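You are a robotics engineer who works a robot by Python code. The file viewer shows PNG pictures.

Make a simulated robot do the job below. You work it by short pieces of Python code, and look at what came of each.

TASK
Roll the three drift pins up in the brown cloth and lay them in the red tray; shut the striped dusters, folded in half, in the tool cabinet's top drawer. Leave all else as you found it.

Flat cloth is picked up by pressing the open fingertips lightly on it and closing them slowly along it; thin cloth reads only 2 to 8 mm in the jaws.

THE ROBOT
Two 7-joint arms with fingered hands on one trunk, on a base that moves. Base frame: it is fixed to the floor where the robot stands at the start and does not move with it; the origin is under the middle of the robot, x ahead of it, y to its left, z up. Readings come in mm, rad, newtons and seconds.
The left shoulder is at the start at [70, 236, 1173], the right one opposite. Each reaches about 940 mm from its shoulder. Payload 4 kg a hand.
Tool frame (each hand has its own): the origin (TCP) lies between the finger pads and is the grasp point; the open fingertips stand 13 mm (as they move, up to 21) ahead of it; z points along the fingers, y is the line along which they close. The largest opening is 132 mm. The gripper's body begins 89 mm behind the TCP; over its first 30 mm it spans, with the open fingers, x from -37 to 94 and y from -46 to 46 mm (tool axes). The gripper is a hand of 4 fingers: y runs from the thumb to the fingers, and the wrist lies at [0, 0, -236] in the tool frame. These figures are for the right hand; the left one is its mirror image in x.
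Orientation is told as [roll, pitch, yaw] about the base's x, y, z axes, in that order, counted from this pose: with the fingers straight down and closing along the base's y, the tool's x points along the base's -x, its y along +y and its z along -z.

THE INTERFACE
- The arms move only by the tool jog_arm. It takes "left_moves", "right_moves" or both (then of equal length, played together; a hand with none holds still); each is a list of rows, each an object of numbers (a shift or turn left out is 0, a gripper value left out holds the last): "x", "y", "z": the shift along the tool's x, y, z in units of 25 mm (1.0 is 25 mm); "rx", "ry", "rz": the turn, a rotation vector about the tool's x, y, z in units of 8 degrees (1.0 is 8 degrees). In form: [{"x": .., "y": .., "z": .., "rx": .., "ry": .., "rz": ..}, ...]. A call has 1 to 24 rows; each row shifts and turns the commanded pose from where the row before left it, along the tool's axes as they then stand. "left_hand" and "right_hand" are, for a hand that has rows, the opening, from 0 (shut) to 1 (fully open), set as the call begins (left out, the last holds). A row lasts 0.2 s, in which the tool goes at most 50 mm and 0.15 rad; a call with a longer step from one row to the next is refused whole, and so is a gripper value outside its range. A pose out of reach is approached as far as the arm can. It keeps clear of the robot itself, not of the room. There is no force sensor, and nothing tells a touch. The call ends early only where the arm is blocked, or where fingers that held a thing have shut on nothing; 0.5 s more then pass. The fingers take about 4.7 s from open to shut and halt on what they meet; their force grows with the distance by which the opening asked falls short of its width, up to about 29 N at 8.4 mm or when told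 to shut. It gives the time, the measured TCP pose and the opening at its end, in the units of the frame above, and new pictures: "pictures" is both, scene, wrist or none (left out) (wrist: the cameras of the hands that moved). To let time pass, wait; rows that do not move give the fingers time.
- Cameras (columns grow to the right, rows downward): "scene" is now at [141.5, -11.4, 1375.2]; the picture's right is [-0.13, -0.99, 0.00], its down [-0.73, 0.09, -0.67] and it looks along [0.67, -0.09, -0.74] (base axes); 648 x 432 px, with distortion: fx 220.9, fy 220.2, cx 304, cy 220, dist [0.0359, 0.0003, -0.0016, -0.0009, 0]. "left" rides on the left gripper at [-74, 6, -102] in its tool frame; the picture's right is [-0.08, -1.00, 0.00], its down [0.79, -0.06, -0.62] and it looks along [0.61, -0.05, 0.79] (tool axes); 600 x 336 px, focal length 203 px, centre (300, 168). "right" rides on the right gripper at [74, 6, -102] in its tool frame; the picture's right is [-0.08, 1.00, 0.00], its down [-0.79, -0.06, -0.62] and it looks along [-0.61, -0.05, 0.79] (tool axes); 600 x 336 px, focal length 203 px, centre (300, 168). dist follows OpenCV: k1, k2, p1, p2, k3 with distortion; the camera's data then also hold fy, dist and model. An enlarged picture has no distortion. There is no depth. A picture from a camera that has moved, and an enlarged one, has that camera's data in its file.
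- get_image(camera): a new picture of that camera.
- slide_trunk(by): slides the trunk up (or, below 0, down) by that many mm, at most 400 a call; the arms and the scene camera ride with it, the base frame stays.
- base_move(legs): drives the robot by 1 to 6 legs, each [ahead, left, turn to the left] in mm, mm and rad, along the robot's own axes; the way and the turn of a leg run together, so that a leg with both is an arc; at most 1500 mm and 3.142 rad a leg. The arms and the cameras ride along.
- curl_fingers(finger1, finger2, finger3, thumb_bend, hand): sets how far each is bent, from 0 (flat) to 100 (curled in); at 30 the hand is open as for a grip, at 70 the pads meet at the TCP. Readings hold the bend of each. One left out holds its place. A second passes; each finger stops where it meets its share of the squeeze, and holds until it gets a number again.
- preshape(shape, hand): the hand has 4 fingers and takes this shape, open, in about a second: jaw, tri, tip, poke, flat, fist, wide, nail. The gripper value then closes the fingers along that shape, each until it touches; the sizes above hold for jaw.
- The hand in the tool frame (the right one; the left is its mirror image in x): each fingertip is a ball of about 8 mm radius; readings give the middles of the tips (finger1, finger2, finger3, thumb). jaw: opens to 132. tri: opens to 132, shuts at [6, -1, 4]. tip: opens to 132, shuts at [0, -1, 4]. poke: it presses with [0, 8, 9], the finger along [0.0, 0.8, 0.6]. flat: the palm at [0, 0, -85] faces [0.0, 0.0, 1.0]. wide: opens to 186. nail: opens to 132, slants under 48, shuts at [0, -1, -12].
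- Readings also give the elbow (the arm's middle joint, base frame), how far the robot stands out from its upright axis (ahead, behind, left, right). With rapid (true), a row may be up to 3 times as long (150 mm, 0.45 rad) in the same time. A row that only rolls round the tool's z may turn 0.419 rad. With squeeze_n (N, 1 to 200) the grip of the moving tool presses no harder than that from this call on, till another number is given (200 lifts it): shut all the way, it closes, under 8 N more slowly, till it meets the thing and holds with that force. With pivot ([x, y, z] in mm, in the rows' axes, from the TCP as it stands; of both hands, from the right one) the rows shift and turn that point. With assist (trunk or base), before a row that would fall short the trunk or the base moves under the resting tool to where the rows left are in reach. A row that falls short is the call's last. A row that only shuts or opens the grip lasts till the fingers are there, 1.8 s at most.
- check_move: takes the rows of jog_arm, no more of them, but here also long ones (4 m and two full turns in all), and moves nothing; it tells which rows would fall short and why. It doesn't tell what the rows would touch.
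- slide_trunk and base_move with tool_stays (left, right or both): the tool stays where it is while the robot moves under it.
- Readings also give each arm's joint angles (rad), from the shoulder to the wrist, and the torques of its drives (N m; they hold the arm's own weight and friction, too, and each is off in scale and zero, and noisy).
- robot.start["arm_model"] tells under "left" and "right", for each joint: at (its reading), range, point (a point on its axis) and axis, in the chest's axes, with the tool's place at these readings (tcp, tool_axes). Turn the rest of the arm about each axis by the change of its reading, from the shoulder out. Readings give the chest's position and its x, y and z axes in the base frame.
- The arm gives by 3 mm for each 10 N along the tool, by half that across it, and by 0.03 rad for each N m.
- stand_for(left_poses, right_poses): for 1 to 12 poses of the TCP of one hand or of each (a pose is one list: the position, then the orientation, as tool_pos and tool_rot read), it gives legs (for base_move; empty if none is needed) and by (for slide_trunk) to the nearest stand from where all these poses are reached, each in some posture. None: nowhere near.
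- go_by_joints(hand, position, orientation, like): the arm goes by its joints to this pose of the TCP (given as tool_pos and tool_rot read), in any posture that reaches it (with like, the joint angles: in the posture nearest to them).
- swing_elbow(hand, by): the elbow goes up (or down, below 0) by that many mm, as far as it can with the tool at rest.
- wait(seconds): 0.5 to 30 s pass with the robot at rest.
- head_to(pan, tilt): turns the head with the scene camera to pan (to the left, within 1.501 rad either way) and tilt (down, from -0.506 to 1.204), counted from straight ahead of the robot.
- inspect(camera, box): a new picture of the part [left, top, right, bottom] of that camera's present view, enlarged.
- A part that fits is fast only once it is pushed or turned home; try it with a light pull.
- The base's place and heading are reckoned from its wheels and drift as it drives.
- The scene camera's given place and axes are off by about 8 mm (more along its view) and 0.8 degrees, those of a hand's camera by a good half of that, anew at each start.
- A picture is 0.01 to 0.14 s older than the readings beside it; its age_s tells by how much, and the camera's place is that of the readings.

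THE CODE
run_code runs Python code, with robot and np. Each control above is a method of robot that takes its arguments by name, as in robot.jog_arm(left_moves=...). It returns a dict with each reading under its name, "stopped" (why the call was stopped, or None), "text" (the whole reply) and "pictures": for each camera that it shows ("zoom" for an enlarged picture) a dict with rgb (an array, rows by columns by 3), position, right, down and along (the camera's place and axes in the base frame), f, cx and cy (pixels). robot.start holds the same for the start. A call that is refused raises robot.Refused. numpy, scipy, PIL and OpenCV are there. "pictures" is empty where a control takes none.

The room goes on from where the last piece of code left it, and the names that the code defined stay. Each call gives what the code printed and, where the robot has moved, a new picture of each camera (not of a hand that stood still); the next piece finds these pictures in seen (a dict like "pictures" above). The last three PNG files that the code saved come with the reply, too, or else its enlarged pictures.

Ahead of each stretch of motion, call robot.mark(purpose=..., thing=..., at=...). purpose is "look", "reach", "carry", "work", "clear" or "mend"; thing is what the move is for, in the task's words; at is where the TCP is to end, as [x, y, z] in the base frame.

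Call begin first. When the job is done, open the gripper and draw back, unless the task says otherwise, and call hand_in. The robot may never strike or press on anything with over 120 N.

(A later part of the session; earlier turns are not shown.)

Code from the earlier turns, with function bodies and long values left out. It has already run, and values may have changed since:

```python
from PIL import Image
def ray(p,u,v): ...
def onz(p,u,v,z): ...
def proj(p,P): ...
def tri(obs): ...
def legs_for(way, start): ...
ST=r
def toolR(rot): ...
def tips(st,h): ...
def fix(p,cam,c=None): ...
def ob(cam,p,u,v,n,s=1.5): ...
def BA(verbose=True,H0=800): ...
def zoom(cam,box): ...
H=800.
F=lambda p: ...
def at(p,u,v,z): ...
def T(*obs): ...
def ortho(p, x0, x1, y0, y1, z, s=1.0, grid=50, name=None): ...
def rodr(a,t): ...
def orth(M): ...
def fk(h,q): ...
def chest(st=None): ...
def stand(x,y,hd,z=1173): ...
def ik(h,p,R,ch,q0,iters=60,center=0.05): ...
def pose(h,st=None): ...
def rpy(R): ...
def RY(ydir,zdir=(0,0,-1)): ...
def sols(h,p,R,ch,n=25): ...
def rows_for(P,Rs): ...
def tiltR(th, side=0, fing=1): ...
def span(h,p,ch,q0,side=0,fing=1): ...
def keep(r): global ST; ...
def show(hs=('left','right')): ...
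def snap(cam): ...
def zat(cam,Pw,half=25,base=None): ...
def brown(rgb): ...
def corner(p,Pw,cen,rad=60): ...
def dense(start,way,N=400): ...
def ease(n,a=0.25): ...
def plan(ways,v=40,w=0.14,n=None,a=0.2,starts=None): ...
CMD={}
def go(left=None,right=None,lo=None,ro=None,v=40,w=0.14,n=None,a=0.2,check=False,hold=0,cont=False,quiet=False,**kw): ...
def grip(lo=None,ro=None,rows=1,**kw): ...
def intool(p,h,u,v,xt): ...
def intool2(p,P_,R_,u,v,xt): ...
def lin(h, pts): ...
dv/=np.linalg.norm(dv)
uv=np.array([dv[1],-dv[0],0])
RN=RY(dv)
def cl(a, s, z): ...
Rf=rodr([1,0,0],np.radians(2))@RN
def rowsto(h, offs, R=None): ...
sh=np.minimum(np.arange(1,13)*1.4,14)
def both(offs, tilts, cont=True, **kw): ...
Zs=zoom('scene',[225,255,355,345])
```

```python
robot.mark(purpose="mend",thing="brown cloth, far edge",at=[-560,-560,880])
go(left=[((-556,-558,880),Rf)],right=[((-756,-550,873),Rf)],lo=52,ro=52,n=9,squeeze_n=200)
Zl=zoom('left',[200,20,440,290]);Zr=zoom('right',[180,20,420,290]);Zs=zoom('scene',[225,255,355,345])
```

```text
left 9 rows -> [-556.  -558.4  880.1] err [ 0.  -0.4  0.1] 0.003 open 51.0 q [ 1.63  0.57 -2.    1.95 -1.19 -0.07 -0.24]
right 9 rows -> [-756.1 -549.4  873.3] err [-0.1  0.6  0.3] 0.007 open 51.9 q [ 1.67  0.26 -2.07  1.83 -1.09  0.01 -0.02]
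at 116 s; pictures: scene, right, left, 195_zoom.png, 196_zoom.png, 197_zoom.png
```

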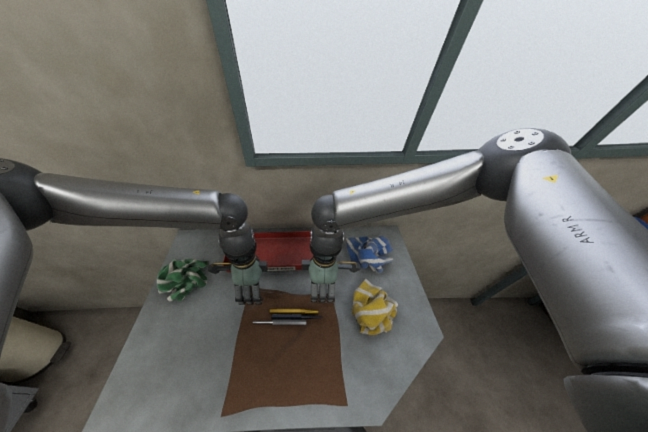

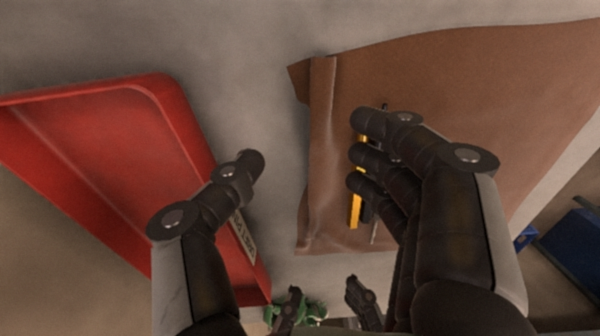

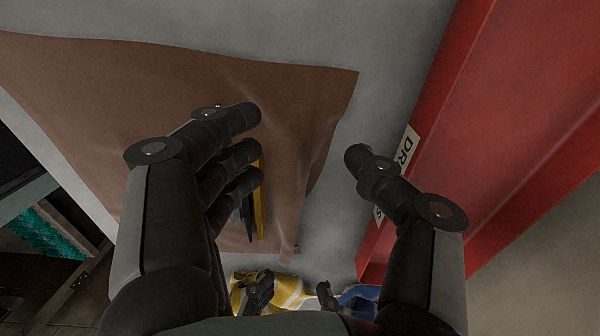

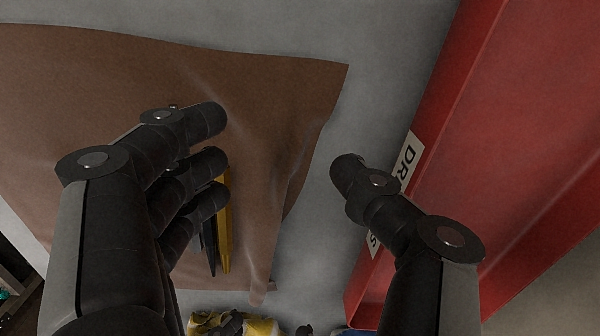

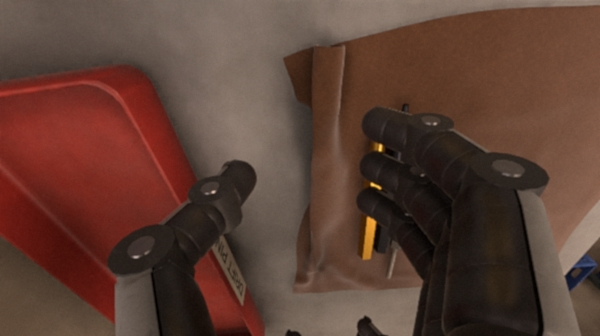

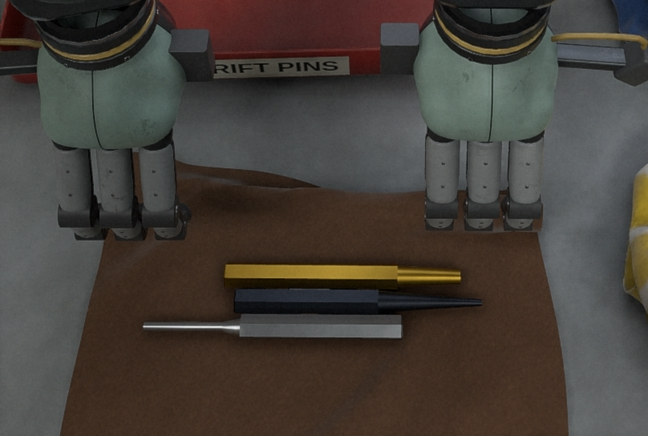

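```python
print('ridge right end',T((Zr,328,46),(Zl,256,305)))
print('corner B',at(Zr,284,58,799),'A',at(Zl,349,65,806))
for z in (805,815,822): print(z,'R far',at(Zr,313,130,z).round(0),at(Zr,311,200,z).round(0),'R near',at(Zr,341,100,z).round(0),'scene far',at(Zs,380,192,z).round(0),at(Zs,200,178,z).round(0),at(Zs,500,189,z).round(0))
print('L edge',[at(Zl,u,v,806).round(0) for u,v in [(325,125),(307,175),(285,220)]],'L ridge',[at(Zl,u,v,820).round(0) for u,v in [(300,160),(287,190),(275,250)]])
print('scene edge',[at(Zs,u,v,801.5).round(0) for u,v in [(180,163),(260,172),(320,187)]])
```

```text
ridge right end (array([-805.804, -533.031,  822.287]), array([1.2, 1.2]))
corner B [-798.677 -557.608  799.   ] A [-523.025 -596.881  806.   ]
805 R far [-749. -544.  805.] [-682. -553.  805.] R near [-769. -523.  805.] scene far [-701. -554.  805.] [-579. -569.  805.] [-782. -552.  805.]
815 R far [-754. -544.  815.] [-690. -552.  815.] R near [-772. -525.  815.] scene far [-701. -549.  815.] [-580. -565.  815.] [-781. -548.  815.]
822 R far [-758. -545.  822.] [-697. -552.  822.] R near [-775. -526.  822.] scene far [-701. -546.  822.] [-581. -562.  822.] [-780. -545.  822.]
L edge [array([-564., -588.,  806.]), array([-610., -580.,  806.]), array([-665., -564.,  806.])] L ridge [array([-586., -571.,  820.]), array([-615., -563.,  820.]), array([-694., -555.,  820.])]
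scene edge [array([-564., -582.,  802.]), array([-619., -573.,  802.]), array([-660., -561.,  802.])]
at 116 s; pictures: none, as the robot has not moved
```

```python
robot.mark(purpose="mend",thing="brown cloth, far edge",at=[-583,-553,818])
go(left=[((-583,-553.5,845),Rf),((-583,-553.5,818),Rf)],right=[((-765,-536,840),Rf),((-765,-536,812),Rf)],lo=44,ro=37,v=14,a=0.4)
Zl0=zoom('left',[220,80,400,230]);Zr0=zoom('right',[210,80,390,230])
sh=np.minimum(np.arange(1,11)*1.0,7)
keep(robot.jog_arm(left_moves=rowsto('left',[dv*s for s in sh]),right_moves=rowsto('right',[dv*0 for s in sh]),left_hand=0,right_hand=0));show()
print(ST['left_fingertips'],ST['right_fingertips'])
Zl=zoom('left',[220,80,400,230]);Zr=zoom('right',[210,80,390,230])
Image.fromarray(np.vstack([np.hstack([Zl0['rgb'],Zr0['rgb']]),np.hstack([Zl['rgb'],Zr['rgb']])])).save('g.png')
```

```text
left 7 rows -> [-583.3 -553.2  818.8] err [-0.3  0.3  0.8] 0.007 open 42.6 q [ 1.49  0.47 -2.03  1.82 -1.11 -0.16 -0.26]
right 7 rows -> [-764.7 -536.9  813.2] err [ 0.3 -0.9  1.2] 0.006 open 36.3 q [ 1.56  0.25 -2.15  1.77 -1.   -0.09 -0.06]
left [-583.4 -546.6  819.6] z [-0.    0.03 -1.  ] y [0.05 1.   0.03] open 0.0 q [ 1.49  0.47 -2.03  1.84 -1.11 -0.17 -0.25]
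right [-764.2 -537.1  813.9] z [ 0.    0.03 -1.  ] y [0.04 1.   0.03] open 0.0 q [ 1.56  0.25 -2.15  1.77 -1.   -0.09 -0.07]
t 122.2 base [-690.4, -109.0, -1.604] chest [-690.7, -112.4, 1302.7]
[[-23.3, -10.1, -1.8], [0.7, 8.3, 6.7], [22.6, -7.6, -0.3], [-0.1, -7.0, 3.2]] [[23.4, -11.6, -1.7], [-0.2, 6.8, 6.6], [-22.7, -7.0, 0.6], [0.1, -9.7, 4.1]]
at 122 s; pictures: scene, right, left, g.png
```

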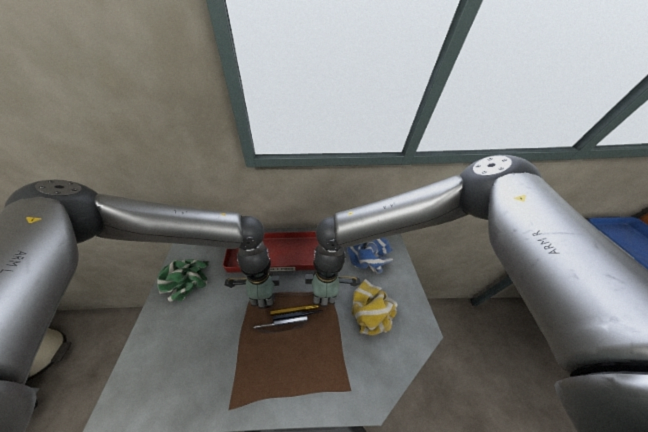

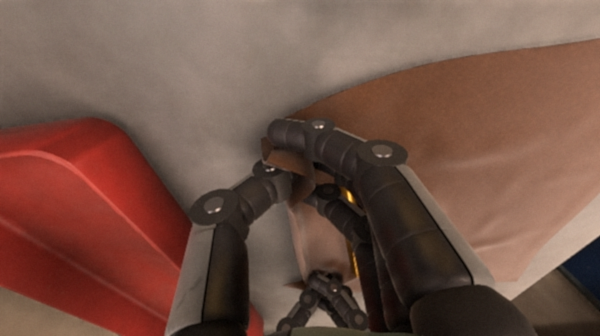

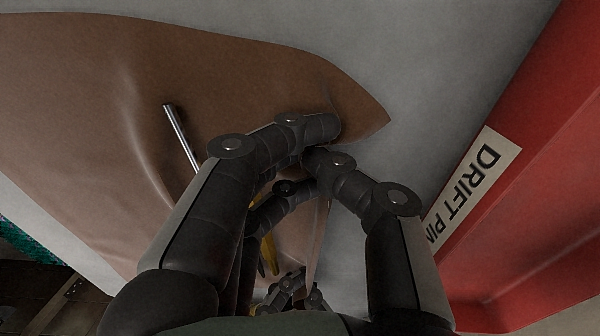

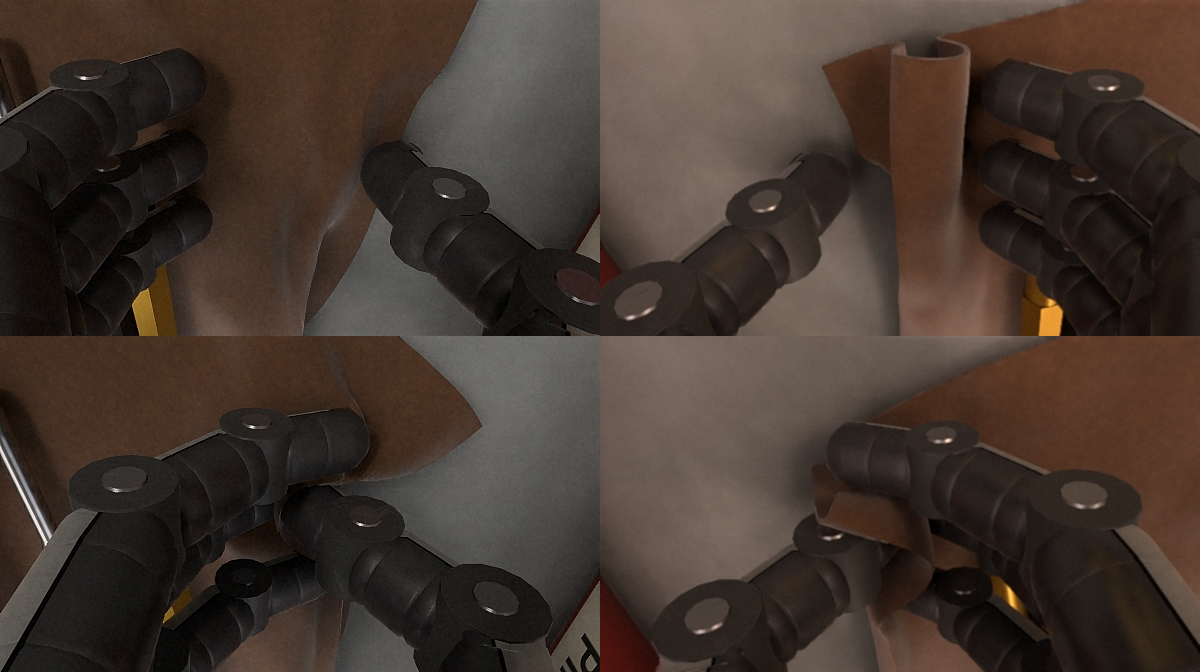

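```python
robot.mark(purpose="work",thing="brown cloth, fold over the drift pins",at=[-582,-535,846])
both([(3,14),(10,28)],[2,0],v=10,a=0.3)
print(ST['left_fingertips'],ST['right_fingertips'])
Zl=zoom('left',[200,50,440,300]);Zr=zoom('right',[180,50,420,300]);Zs=zoom('scene',[225,255,355,345])
```

```text
left 4 rows -> [-582.4 -535.9  846.8] err [-0.2  0.6  0.8] 0.004 open 0.0 q [ 1.53  0.5  -2.01  1.96 -1.16 -0.2  -0.17]
right 4 rows -> [-764.5 -525.8  839.6] err [ 0.1  0.2 -0.4] 0.007 open 0.0 q [ 1.61  0.27 -2.12  1.88 -1.04 -0.12  0.  ]
[[-23.3, -10.1, -1.8], [0.4, 9.1, 6.9], [22.6, -7.6, -0.3], [-0.1, -7.0, 3.2]] [[23.4, -11.6, -1.7], [-0.1, 10.2, 8.2], [-22.8, -5.6, 1.3], [0.2, -5.1, 2.4]]
at 124 s; pictures: scene, right, left, 207_zoom.png, 208_zoom.png, 209_zoom.png
```

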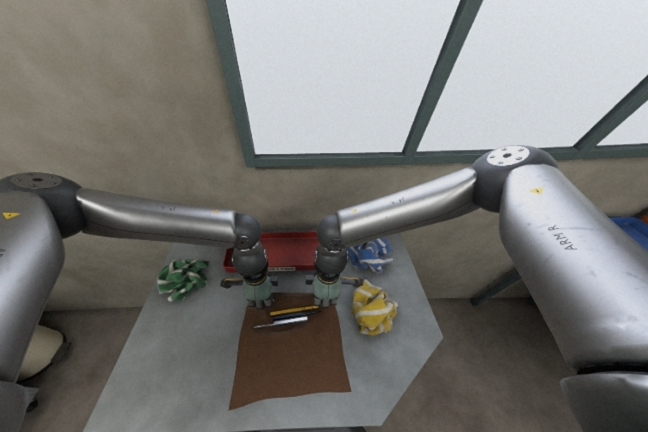

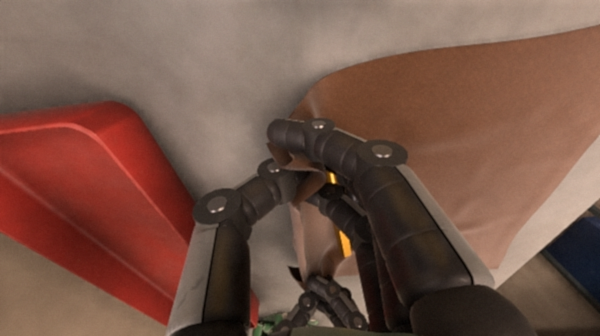

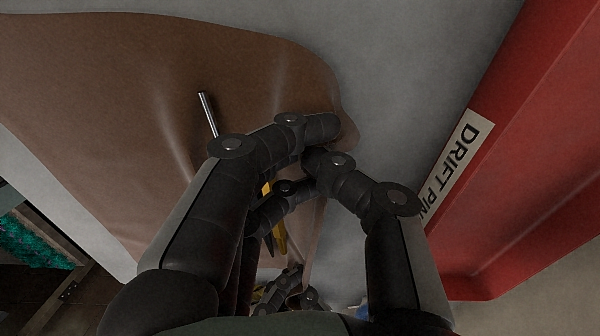

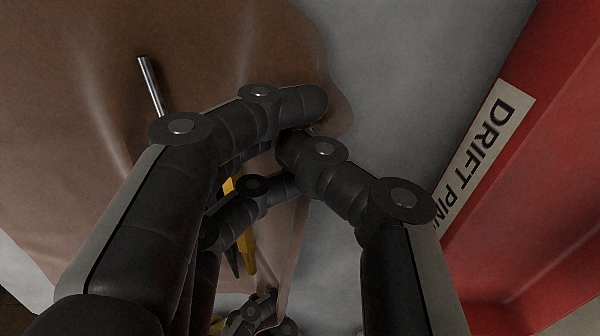

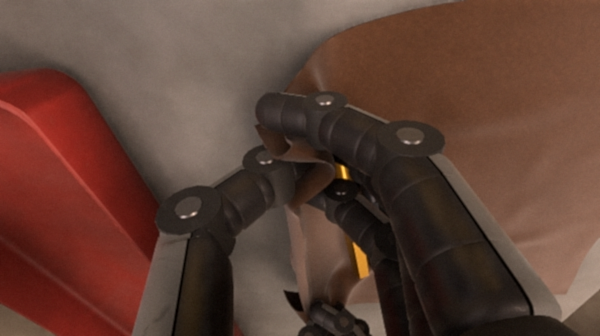

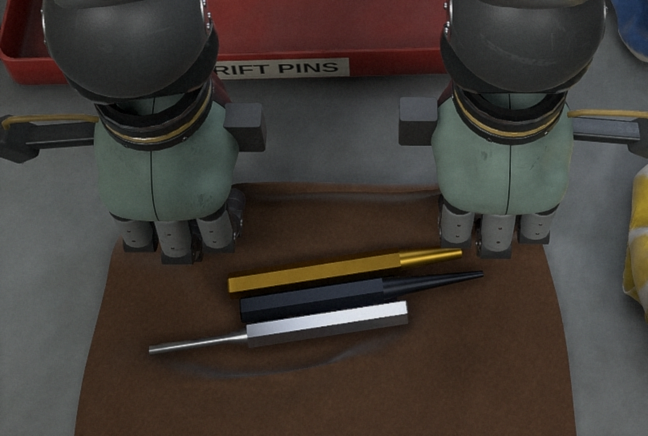

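```python
print('pins',[at(Zs,u,v,H+9).round(0) for u,v in [(230,286),(462,252),(241,309),(483,273),(149,350),(408,313)]])
def TR(t,d=None):
    d=dv if d is None else d;u=np.array([d[1],-d[0],0]);return rodr(u,np.radians(t))@RY(d)
go(left=[((-581,-518,861),TR(-4)),((-580,-490,864),TR(-11)),((-579,-463,853),TR(-18))],right=[((-764,-515,850),TR(-4)),((-763,-494,854),TR(-11)),((-762,-471,845),TR(-18))],v=12,a=0.3,cont=True)
Zl=zoom('left',[180,30,440,300]);Zr=zoom('right',[180,30,440,300]);Zs=zoom('scene',[215,275,365,415])
```

```text
pins [array([-603., -496.,  809.]), array([-753., -510.,  809.]), array([-611., -481.,  809.]), array([-765., -496.,  809.]), array([-555., -460.,  809.]), array([-715., -474.,  809.])]
left 9 rows -> [-579.3 -462.2  853.9] err [-0.3  0.8  0.9] 0.007 open 0.0 q [ 1.5   0.4  -2.13  2.35 -1.29 -0.76  0.36]
right 9 rows -> [-761.5 -471.5  845.4] err [ 0.5 -0.5  0.4] 0.008 open 0.0 q [ 1.6   0.12 -2.2   2.2  -1.18 -0.62  0.5 ]
at 126 s; pictures: scene, right, left, 212_zoom.png, 213_zoom.png, 214_zoom.png
```

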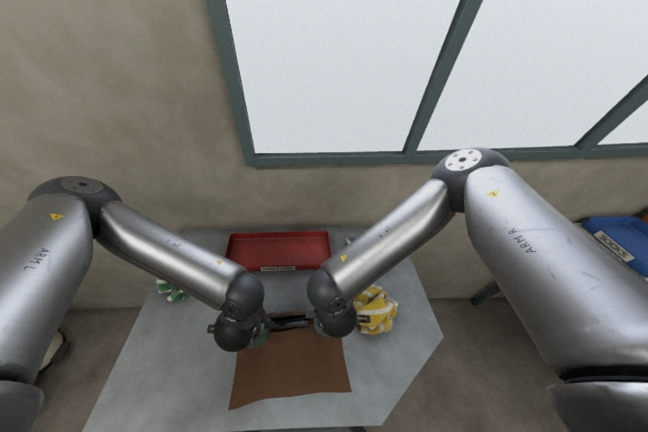

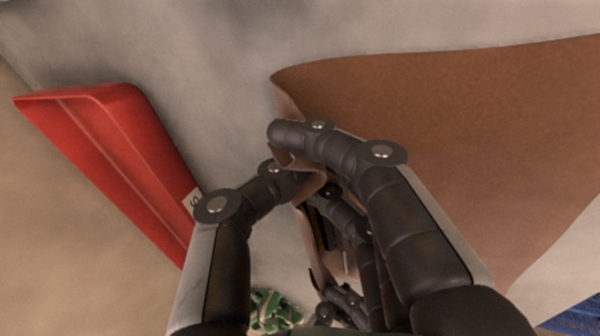

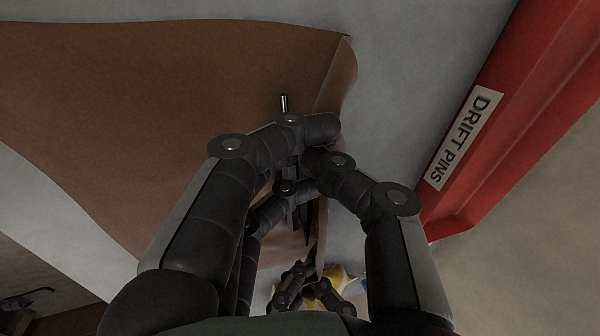

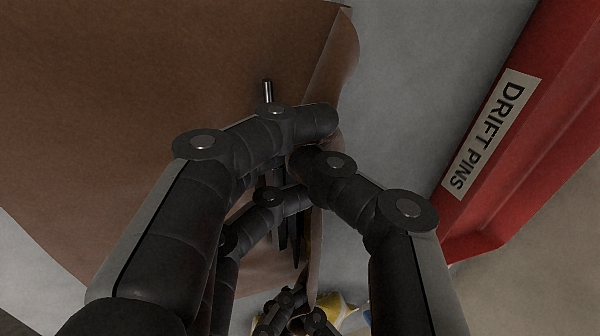

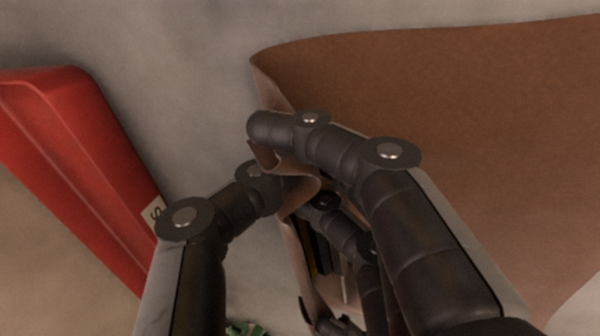

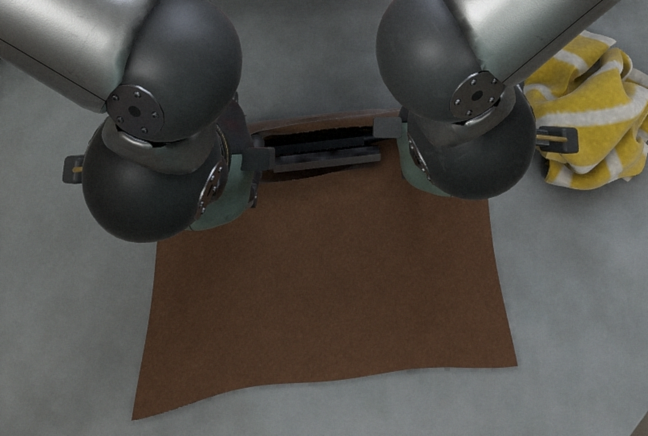

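```python
Zs2=zoom('scene',[262,300,322,340])
print('steel tip from left',at(Zl,267,82,812),'fold at left end',at(Zl,351,8,810),'right end',at(Zr,250,60,805))
print('near corners',at(Zs,132,419,801.5),at(Zs,518,366,801.5),at(Zs,320,380,801.5))
```

```text
steel tip from left [-555.829 -459.639  812.   ] fold at left end [-522.815 -504.625  810.   ] right end [-803.134 -507.77   805.   ]
near corners [-513.317 -279.881  801.5  ] [-817.021 -297.77   801.5  ] [-658.354 -296.597  801.5  ]
at 126 s; pictures: 216_zoom.png
```

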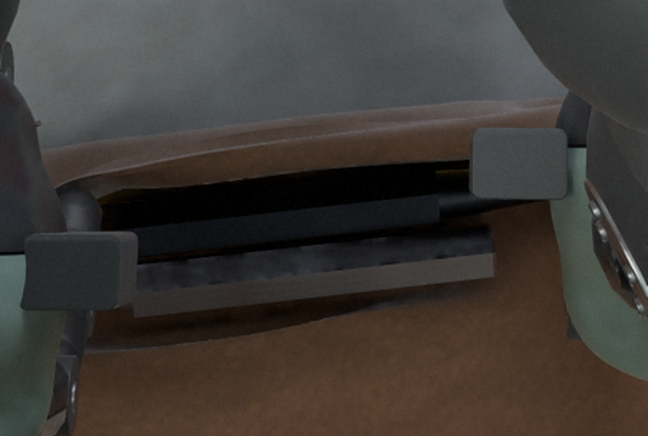

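```python
go(left=[((-579,-447,845),TR(-20)),((-579,-436,832),TR(-20))],right=[((-762,-458,837),TR(-20)),((-762,-450,825),TR(-20))],v=9,a=0.3,cont=True)
Zs0=zoom('scene',[245,295,340,358])
robot.mark(purpose="clear",thing="brown cloth",at=[-560,-410,880])
grip(lo=20,ro=20,rows=4)
Zs1=zoom('scene',[245,295,340,358])
go(left=[((-579,-422,838),TR(-14)),((-570,-408,870),TR(-4)),((-520,-430,905),TR(0))],right=[((-762,-436,831),TR(-14)),((-764,-422,863),TR(-4)),((-775,-440,895),TR(0))],v=22,a=0.3,cont=True)
Zs=zoom('scene',[215,275,365,415])
```

```text
left 5 rows -> [-579.  -436.5  832.6] err [ 0.  -0.5  0.6] 0.007 open 0.0 q [ 1.48  0.27 -2.26  2.36 -1.28 -0.87  0.52]
right 5 rows -> [-760.9 -450.6  824.5] err [ 1.1 -0.6 -0.5] 0.004 open 0.0 q [ 1.53  0.04 -2.25  2.2  -1.23 -0.72  0.6 ]
open 19.5 20.6 t 129.2
left 7 rows -> [-518.9 -429.2  905.4] err [1.1 0.8 0.4] 0.008 open 19.5 q [ 1.74  0.71 -2.12  2.45 -1.18 -0.26  0.07]
right 7 rows -> [-775.2 -440.4  894.7] err [-0.2 -0.4 -0.3] 0.007 open 20.6 q [ 1.71  0.32 -2.06  2.25 -1.13 -0.17  0.3 ]
at 131 s; pictures: scene, right, left, 218_zoom.png, 220_zoom.png, 222_zoom.png
```

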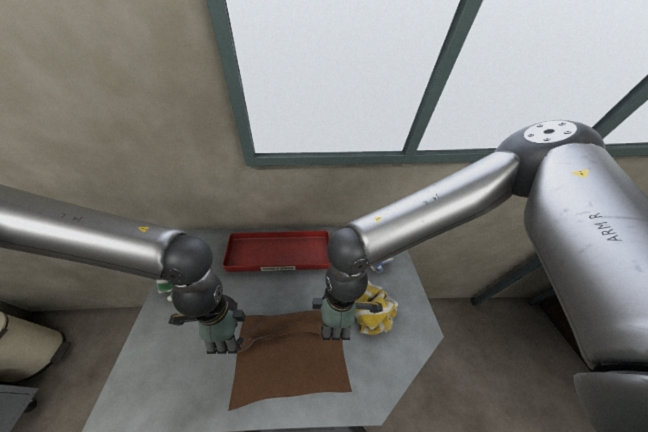

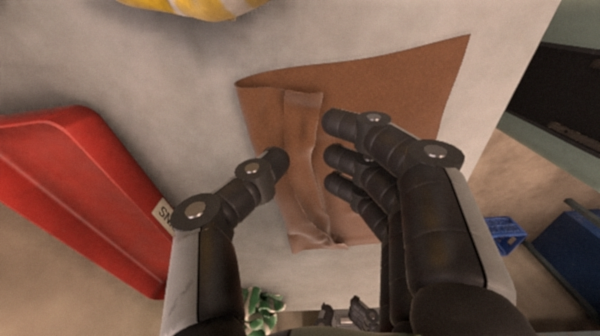

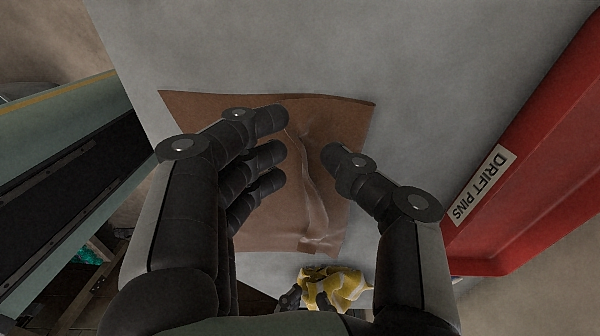

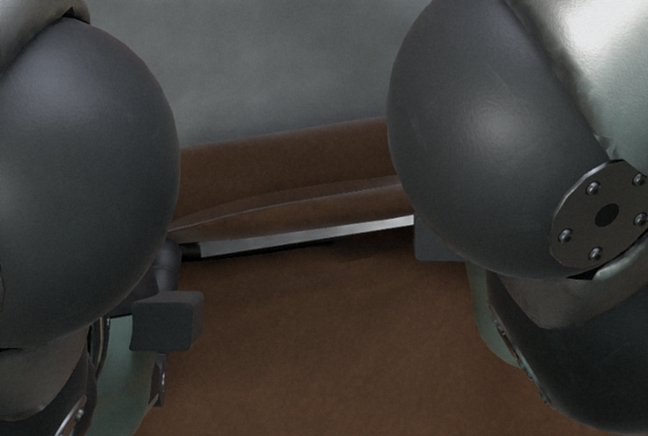

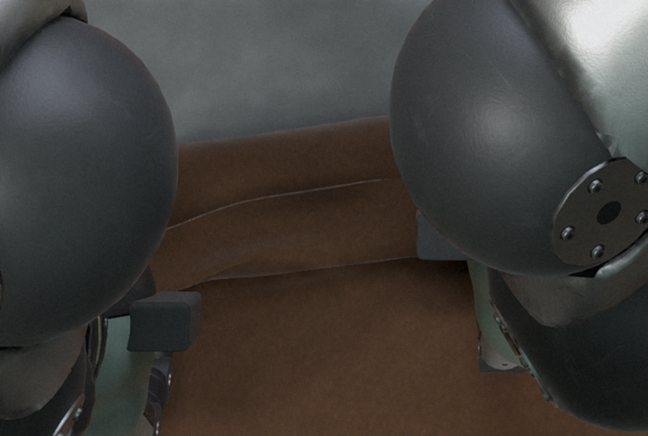

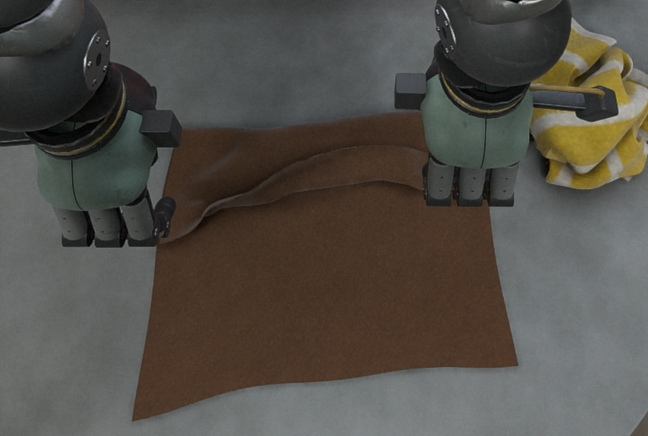

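```python
robot.mark(purpose="reach",thing="brown cloth, near edge",at=[-575,-315,850])
keep(robot.base_move(legs=[[-85,25,0]]));show()
Zs=zoom('scene',[205,245,375,395])
ortho(Zs,-860,-470,-560,-230,803,2.2,grid=20,name='m.png');
```

```text
left [-491.5 -344.6  905.4] z [-0.01 -0.   -1.  ] y [ 0.05  1.   -0.  ] open 19.5 q [ 1.73  0.71 -2.12  2.45 -1.18 -0.26  0.07]
right [-747.6 -355.4  895. ] z [ 0. -0. -1.] y [0.05 1.   0.  ] open 20.6 q [ 1.71  0.32 -2.06  2.25 -1.13 -0.17  0.3 ]
t 132.8 base [-663.4, -27.0, -1.61] chest [-662.3, -26.8, 1299.0]
at 133 s; pictures: scene, right, left, m.png
```

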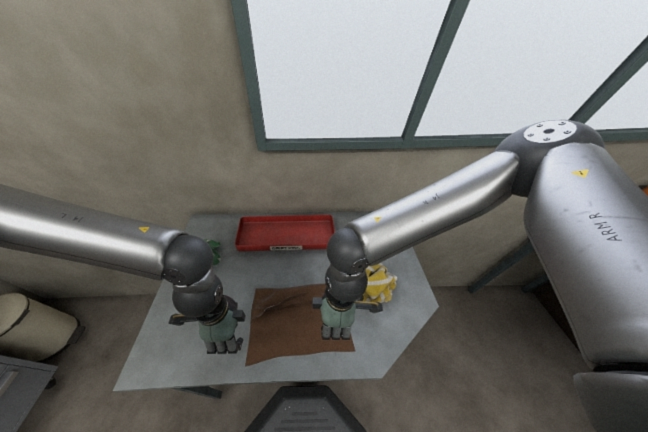

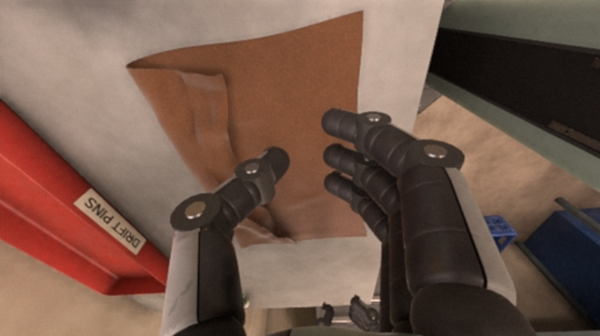

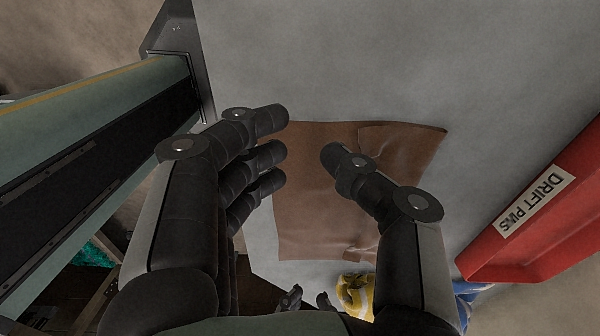

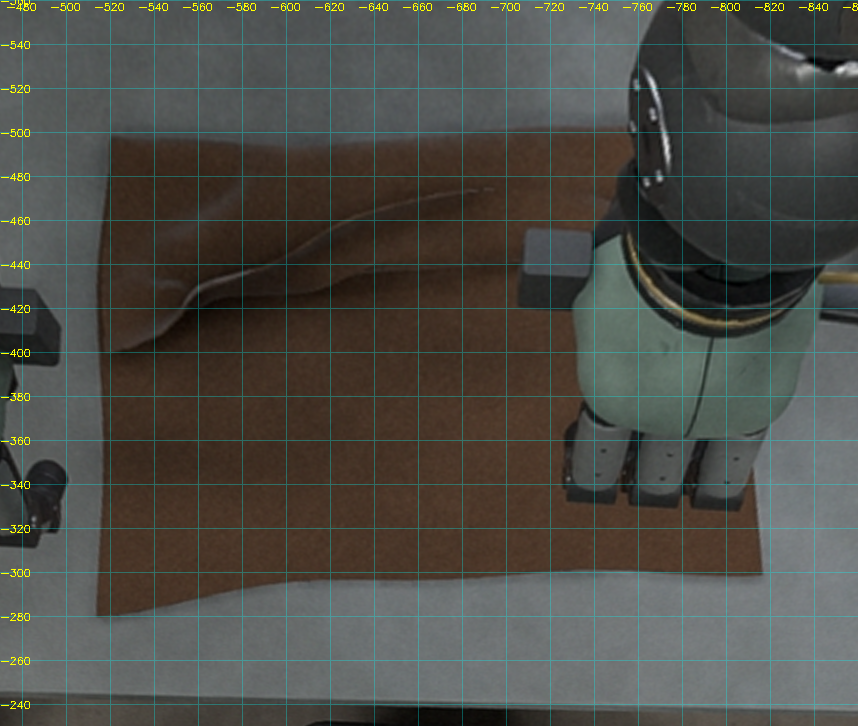

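```python
dv2=np.array([-0.04,1,0]);dv2/=np.linalg.norm(dv2)
Rf2=TR(2,dv2)
go(left=[((-560,-334,870),Rf2),((-574,-333,845),Rf2),((-574,-333,818),Rf2)],right=[((-758,-340,860),Rf2),((-758,-339,838),Rf2),((-758,-339,811.5),Rf2)],lo=48,ro=48,v=20,a=0.4)
Zl0=zoom('left',[200,80,400,230]);Zr0=zoom('right',[210,80,410,230])
Image.fromarray(np.hstack([Zl0['rgb'],Zr0['rgb']])).save('g.png');print(ST['left_joint torques'],ST['right_joint torques'])
```

```text
left 9 rows -> [-575.  -333.3  818.3] err [-1.  -0.3  0.3] 0.002 open 46.8 q [ 1.49  0.38 -2.13  2.19 -1.1  -0.36  0.24]
right 9 rows -> [-758.8 -340.2  813.9] err [-0.8 -1.2  2.4] 0.011 open 47.7 q [ 1.53  0.31 -2.18  2.13 -1.04 -0.32  0.09]
[22.64, 1.07, 6.85, 4.76, 0.2, 0.02, -0.11] [18.39, 0.75, 3.95, 1.16, 0.0, -0.1, -0.19]
at 135 s; pictures: scene, right, left, g.png
```

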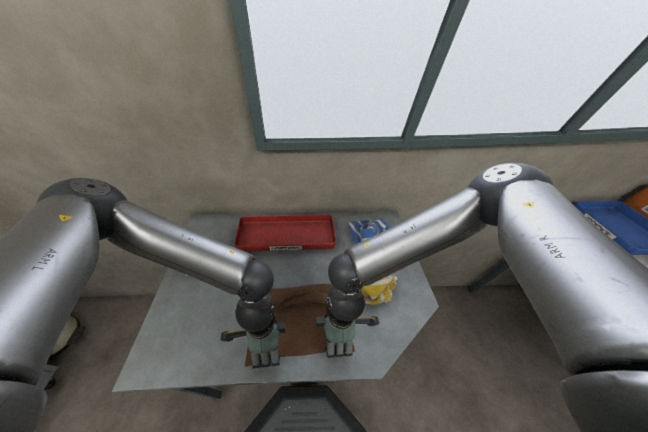

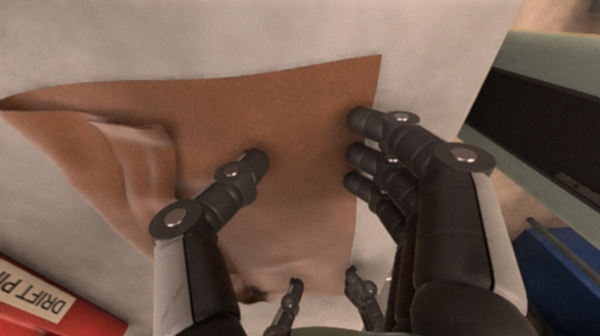

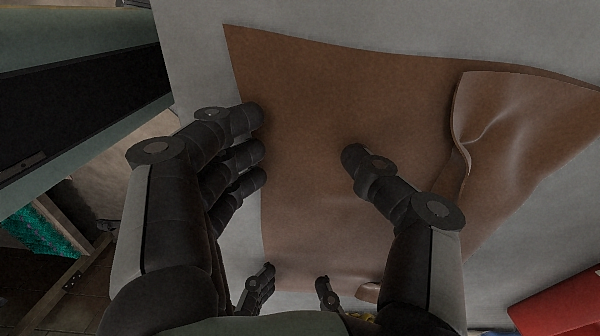

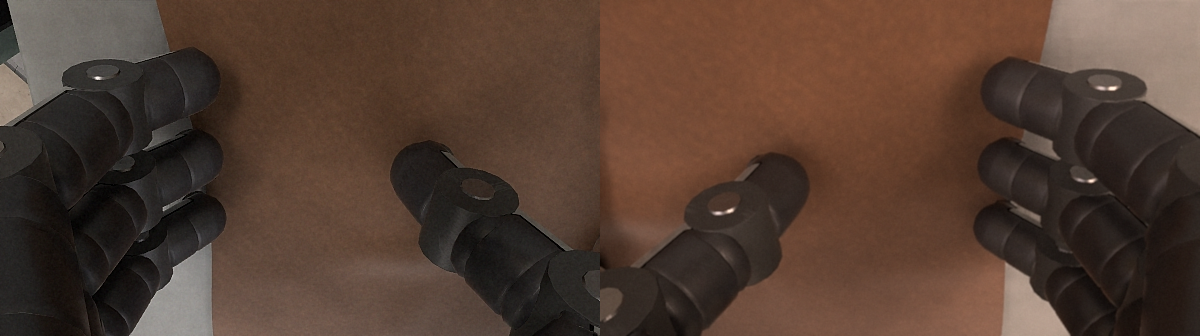

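```python
print('L edge',at(Zl0,170,50,806),at(Zl0,192,125,806),at(Zl0,211,260,806));print(tips(ST,'left').round(1))
print('R edge',at(Zr0,442,60,801),at(Zr0,424,135,801),at(Zr0,405,270,801));print(tips(ST,'right').round(1))
```

```text
L edge [-549.888 -293.373  806.   ] [-570.706 -298.127  806.   ] [-624.456 -302.876  806.   ]
[[-553.9 -300.6  814.2]
 [-575.8 -301.2  813.9]
 [-599.1 -302.4  813.4]
 [-573.8 -365.9  813.1]]
R edge [-787.925 -300.982  801.   ] [-765.398 -302.387  801.   ] [-707.684 -300.946  801.   ]
[[-782.8 -308.8  809.8]
 [-759.6 -308.7  809.8]
 [-737.6 -307.8  810.2]
 [-757.8 -372.8  810. ]]
at 135 s; pictures: none, as the robot has not moved
```

```python
robot.mark(purpose="work",thing="brown cloth, pinch near edge",at=[-574,-357,817])
sh=np.minimum(np.arange(1,13)*2.7,23)
keep(robot.jog_arm(left_moves=rowsto('left',[-dv2*(s+2)+[0,0,-2] for s in sh]),right_moves=rowsto('right',[-dv2*s+[0,0,0.5] for s in sh]),left_hand=0,right_hand=0));show()
print(ST['left_fingertips'],ST['right_fingertips'])
Zl=zoom('left',[200,80,400,230]);Zr=zoom('right',[210,80,410,230])
Image.fromarray(np.hstack([Zl['rgb'],Zr['rgb']])).save('g.png')
```

```text
left [-576.5 -358.4  817.7] z [-0.    0.03 -1.  ] y [-0.04  1.    0.03] open 0.0 q [ 1.5   0.4  -2.12  2.12 -1.08 -0.32  0.16]
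right [-756.5 -363.4  814. ] z [ 0.01  0.03 -1.  ] y [-0.04  1.    0.03] open 0.0 q [ 1.55  0.31 -2.17  2.07 -1.02 -0.26  0.03]
t 137.9 base [-663.5, -27.2, -1.61] chest [-663.7, -27.7, 1299.3]
[[-23.0, -10.8, -2.1], [1.0, 11.9, 5.5], [22.9, -3.6, 2.6], [0.3, -4.3, 1.9]] [[23.2, -10.2, -1.7], [-0.5, 8.0, 6.4], [-22.7, -3.0, 2.8], [0.4, -8.3, 3.4]]
at 138 s; pictures: scene, right, left, g.png
```

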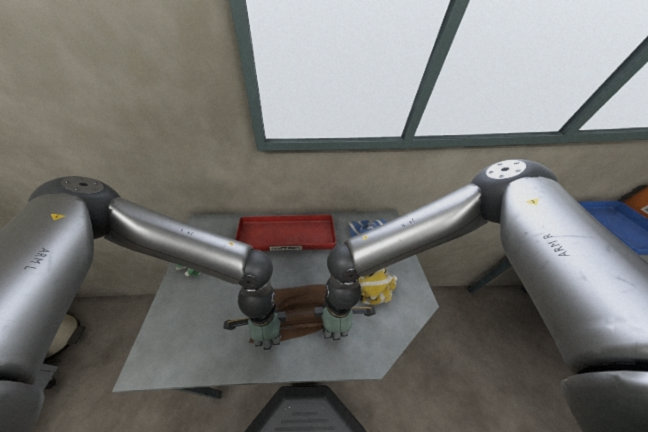

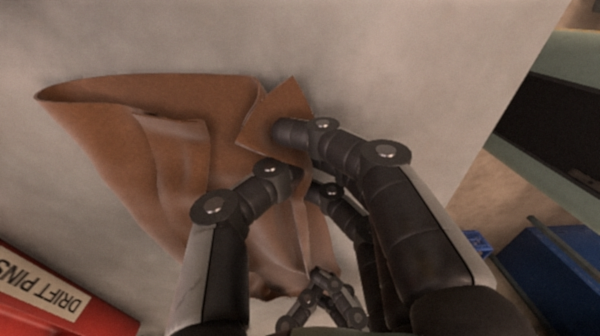

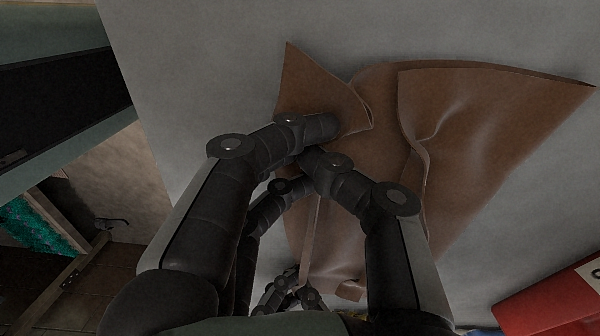

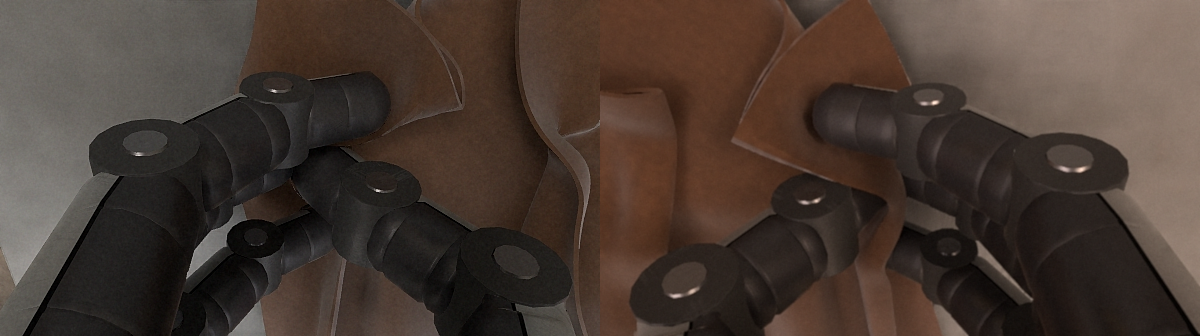

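```python
robot.mark(purpose="work",thing="brown cloth, wind round the drift pins",at=[-572,-515,850])
def both(offs,tilts,d,**kw):
    W={}
    for h in ('left','right'):
        p0=CMD[h][0];W[h]=[(p0+d*s+[0,0,z],TR(t,d)) for (s,z),t in zip(offs,tilts)]
    return go(left=W['left'],right=W['right'],cont=True,**kw)
both([(-8,32),(-42,66),(-90,78),(-130,60),(-152,38)],[2,2,2,2,2],dv2,v=18,a=0.25)
Zs=zoom('scene',[225,250,355,340])
```

```text
left 14 rows -> [-570.2 -511.   854.6] err [-3.3 -1.1  0.6] 0.007 open 0.0 q [ 1.61  0.41 -2.06  1.74 -1.1  -0.   -0.18]
right 14 rows -> [-749.  -513.8  849.6] err [ 2.   0.1 -0.4] 0.006 open 0.0 q [ 1.64  0.26 -2.12  1.64 -1.04  0.06 -0.27]
at 142 s; pictures: scene, right, left, 236_zoom.png
```

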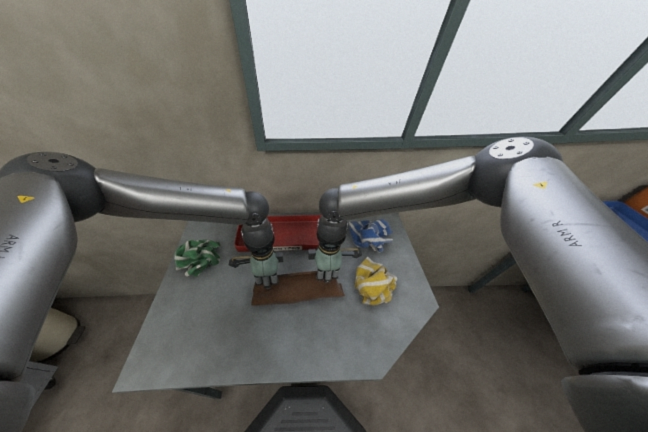

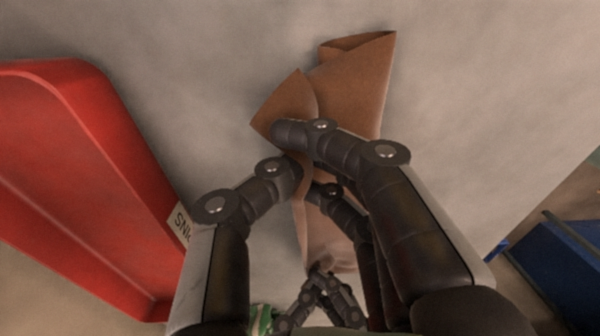

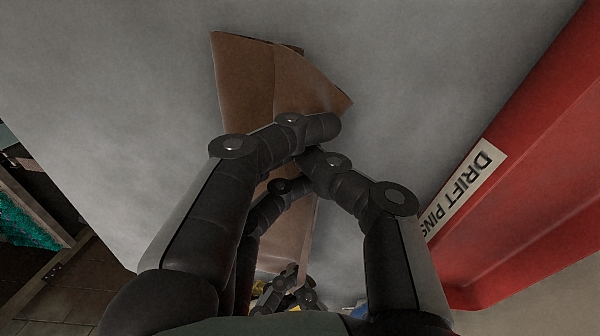

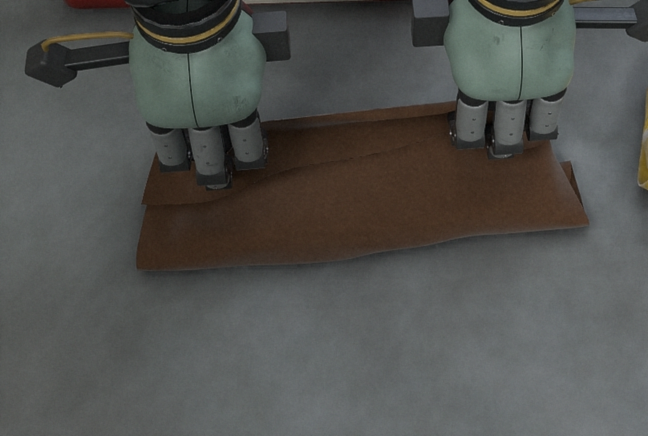

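```python
print('fold',at(Zs,137,269,808),at(Zs,350,258,808),at(Zs,588,226,808))
go(left=[((-568,-527,842),Rf2),((-568,-534,828),Rf2)],right=[((-748,-532,837),Rf2),((-748,-540,823),Rf2)],v=9,a=0.3,cont=True)
Zs0=zoom('scene',[225,250,355,340])
robot.mark(purpose="clear",thing="brown cloth",at=[-700,-520,880])
grip(lo=22,ro=22,rows=4)
go(left=[((-567,-548,833),Rf2),((-565,-566,858),Rf2),((-500,-560,900),Rf2),((-430,-520,920),RN)],right=[((-747,-554,828),Rf2),((-746,-572,853),Rf2),((-725,-560,890),Rf2),((-690,-520,905),Rf2)],v=24,a=0.3,cont=True)
Zs=zoom('scene',[225,250,355,340])
```

```text
fold [-514.754 -440.286  808.   ] [-653.689 -440.438  808.   ] [-813.377 -453.838  808.   ]
left 6 rows -> [-570.5 -535.   828.5] err [-2.5 -1.   0.5] 0.005 open 0.0 q [ 1.57  0.36 -2.08  1.6  -1.06  0.02 -0.27]
right 6 rows -> [-746.9 -540.5  822.6] err [ 1.1 -0.5 -0.4] 0.008 open 0.0 q [ 1.58  0.2  -2.14  1.48 -1.01  0.09 -0.35]
open 23.3 23.5 t 145.4
left 11 rows -> [-431.  -520.7  920.4] err [-1.  -0.7  0.4] 0.005 open 23.3 q [ 1.84  0.77 -2.15  1.92 -1.14  0.05 -0.47]
right 11 rows -> [-689.4 -520.2  904.8] err [ 0.6 -0.2 -0.2] 0.004 open 23.5 q [ 1.72  0.13 -2.04  1.6  -1.13  0.17 -0.19]
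at 148 s; pictures: scene, right, left, 239_zoom.png, 242_zoom.png
```

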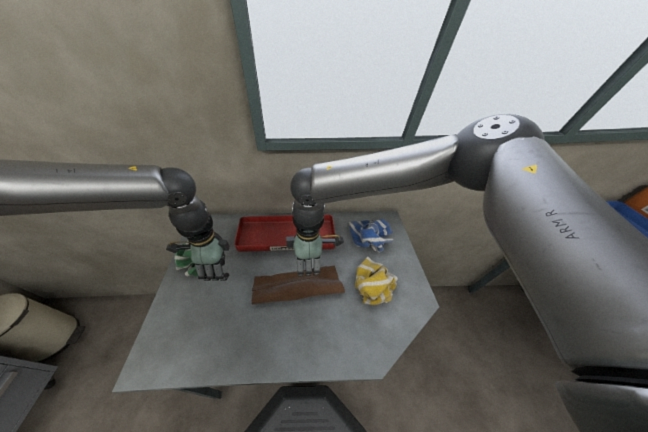

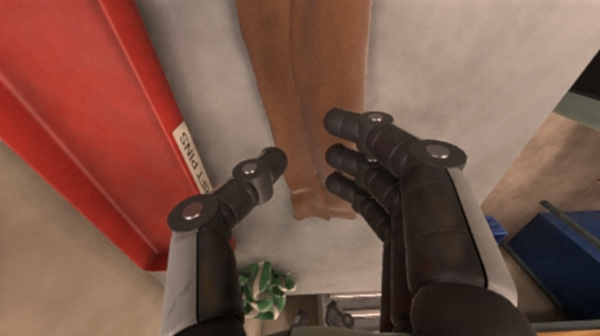

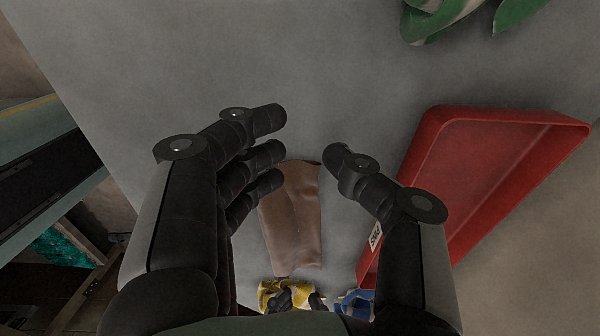

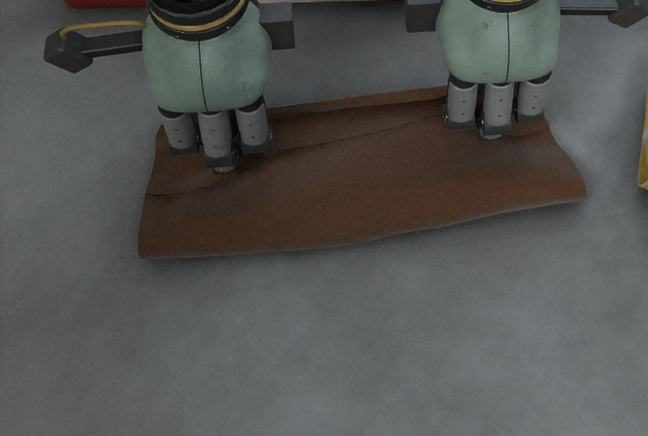

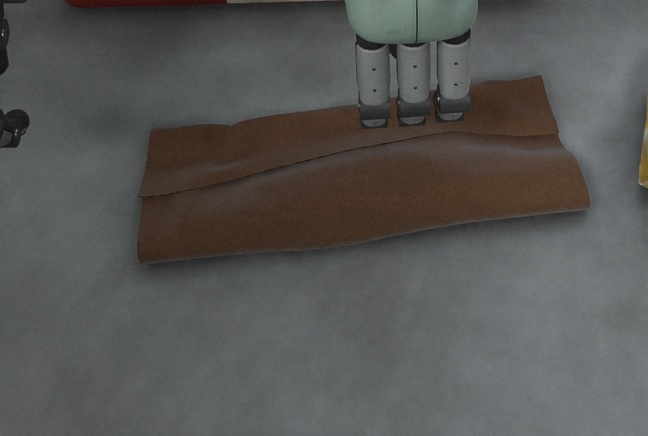

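```python
im=ortho(Zs,-850,-480,-600,-410,812,2.6,grid=20)
im=np.clip(im.astype(float)*1.8,0,255).astype(np.uint8);Image.fromarray(im).save('m.png')
Zl=zoom('left',[245,140,345,290]);Zr=zoom('right',[210,0,400,235])
Image.fromarray(np.clip(Zl['rgb']*1.7,0,255).astype(np.uint8)).save('a.png');Image.fromarray(Zr['rgb']).save('b.png')
```

```text
at 148 s; pictures: m.png, a.png, b.png
```

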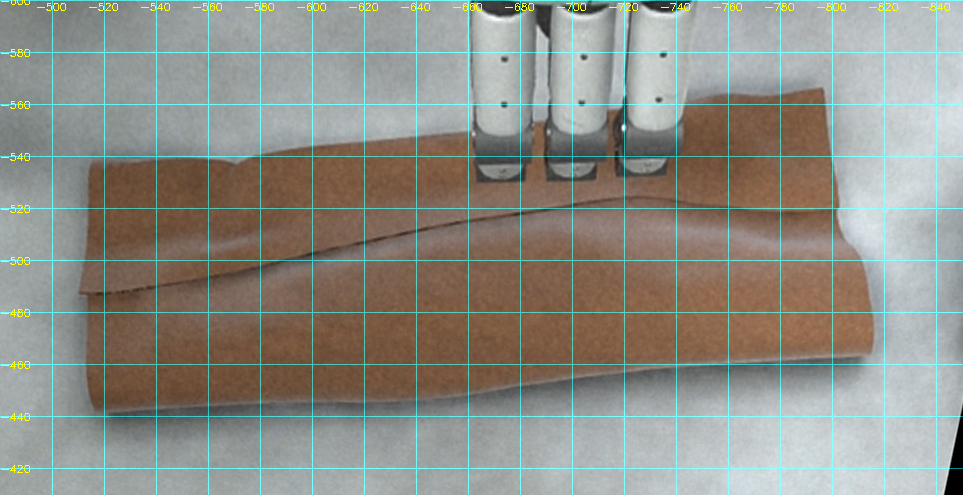

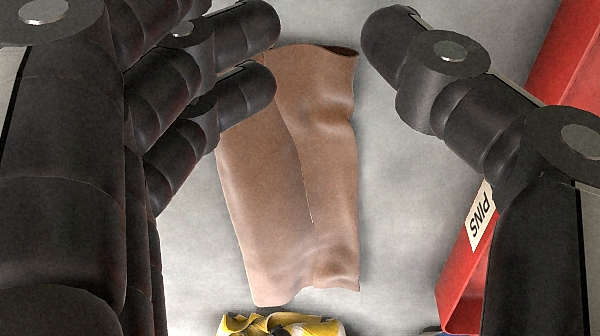

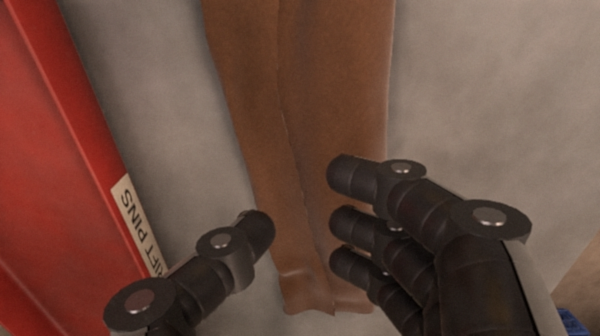

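```python
dv3=np.array([-0.095,1,0]);dv3/=np.linalg.norm(dv3)
robot.mark(purpose="reach",thing="roll of drift pins",at=[-664,-471,813])
go(right=[((-667,-476,880),TR(-2,dv3)),((-664.5,-471,850),TR(-2,dv3)),((-664.5,-471,813.3),TR(-2,dv3))],ro=70,n=10,a=0.3)
print(ST['right_fingertips'],ST['right_joint torques'])
Zr=zoom('right',[170,60,430,240]);Zs=zoom('scene',[240,255,350,330])
```

```text
right 10 rows -> [-664.1 -471.   814.2] err [0.4 0.  0.9] 0.009 open 68.5 q [ 1.55  0.05 -2.11  1.64 -1.03 -0.09 -0.12]
[[23.5, 41.7, 5.0], [0.0, 43.2, 4.9], [-22.8, 41.5, 4.7], [-0.4, -44.1, 4.4]] [22.6, 1.01, 5.47, -0.55, -0.13, -0.3, -0.16]
at 151 s; pictures: scene, right, 247_zoom.png, 248_zoom.png
```

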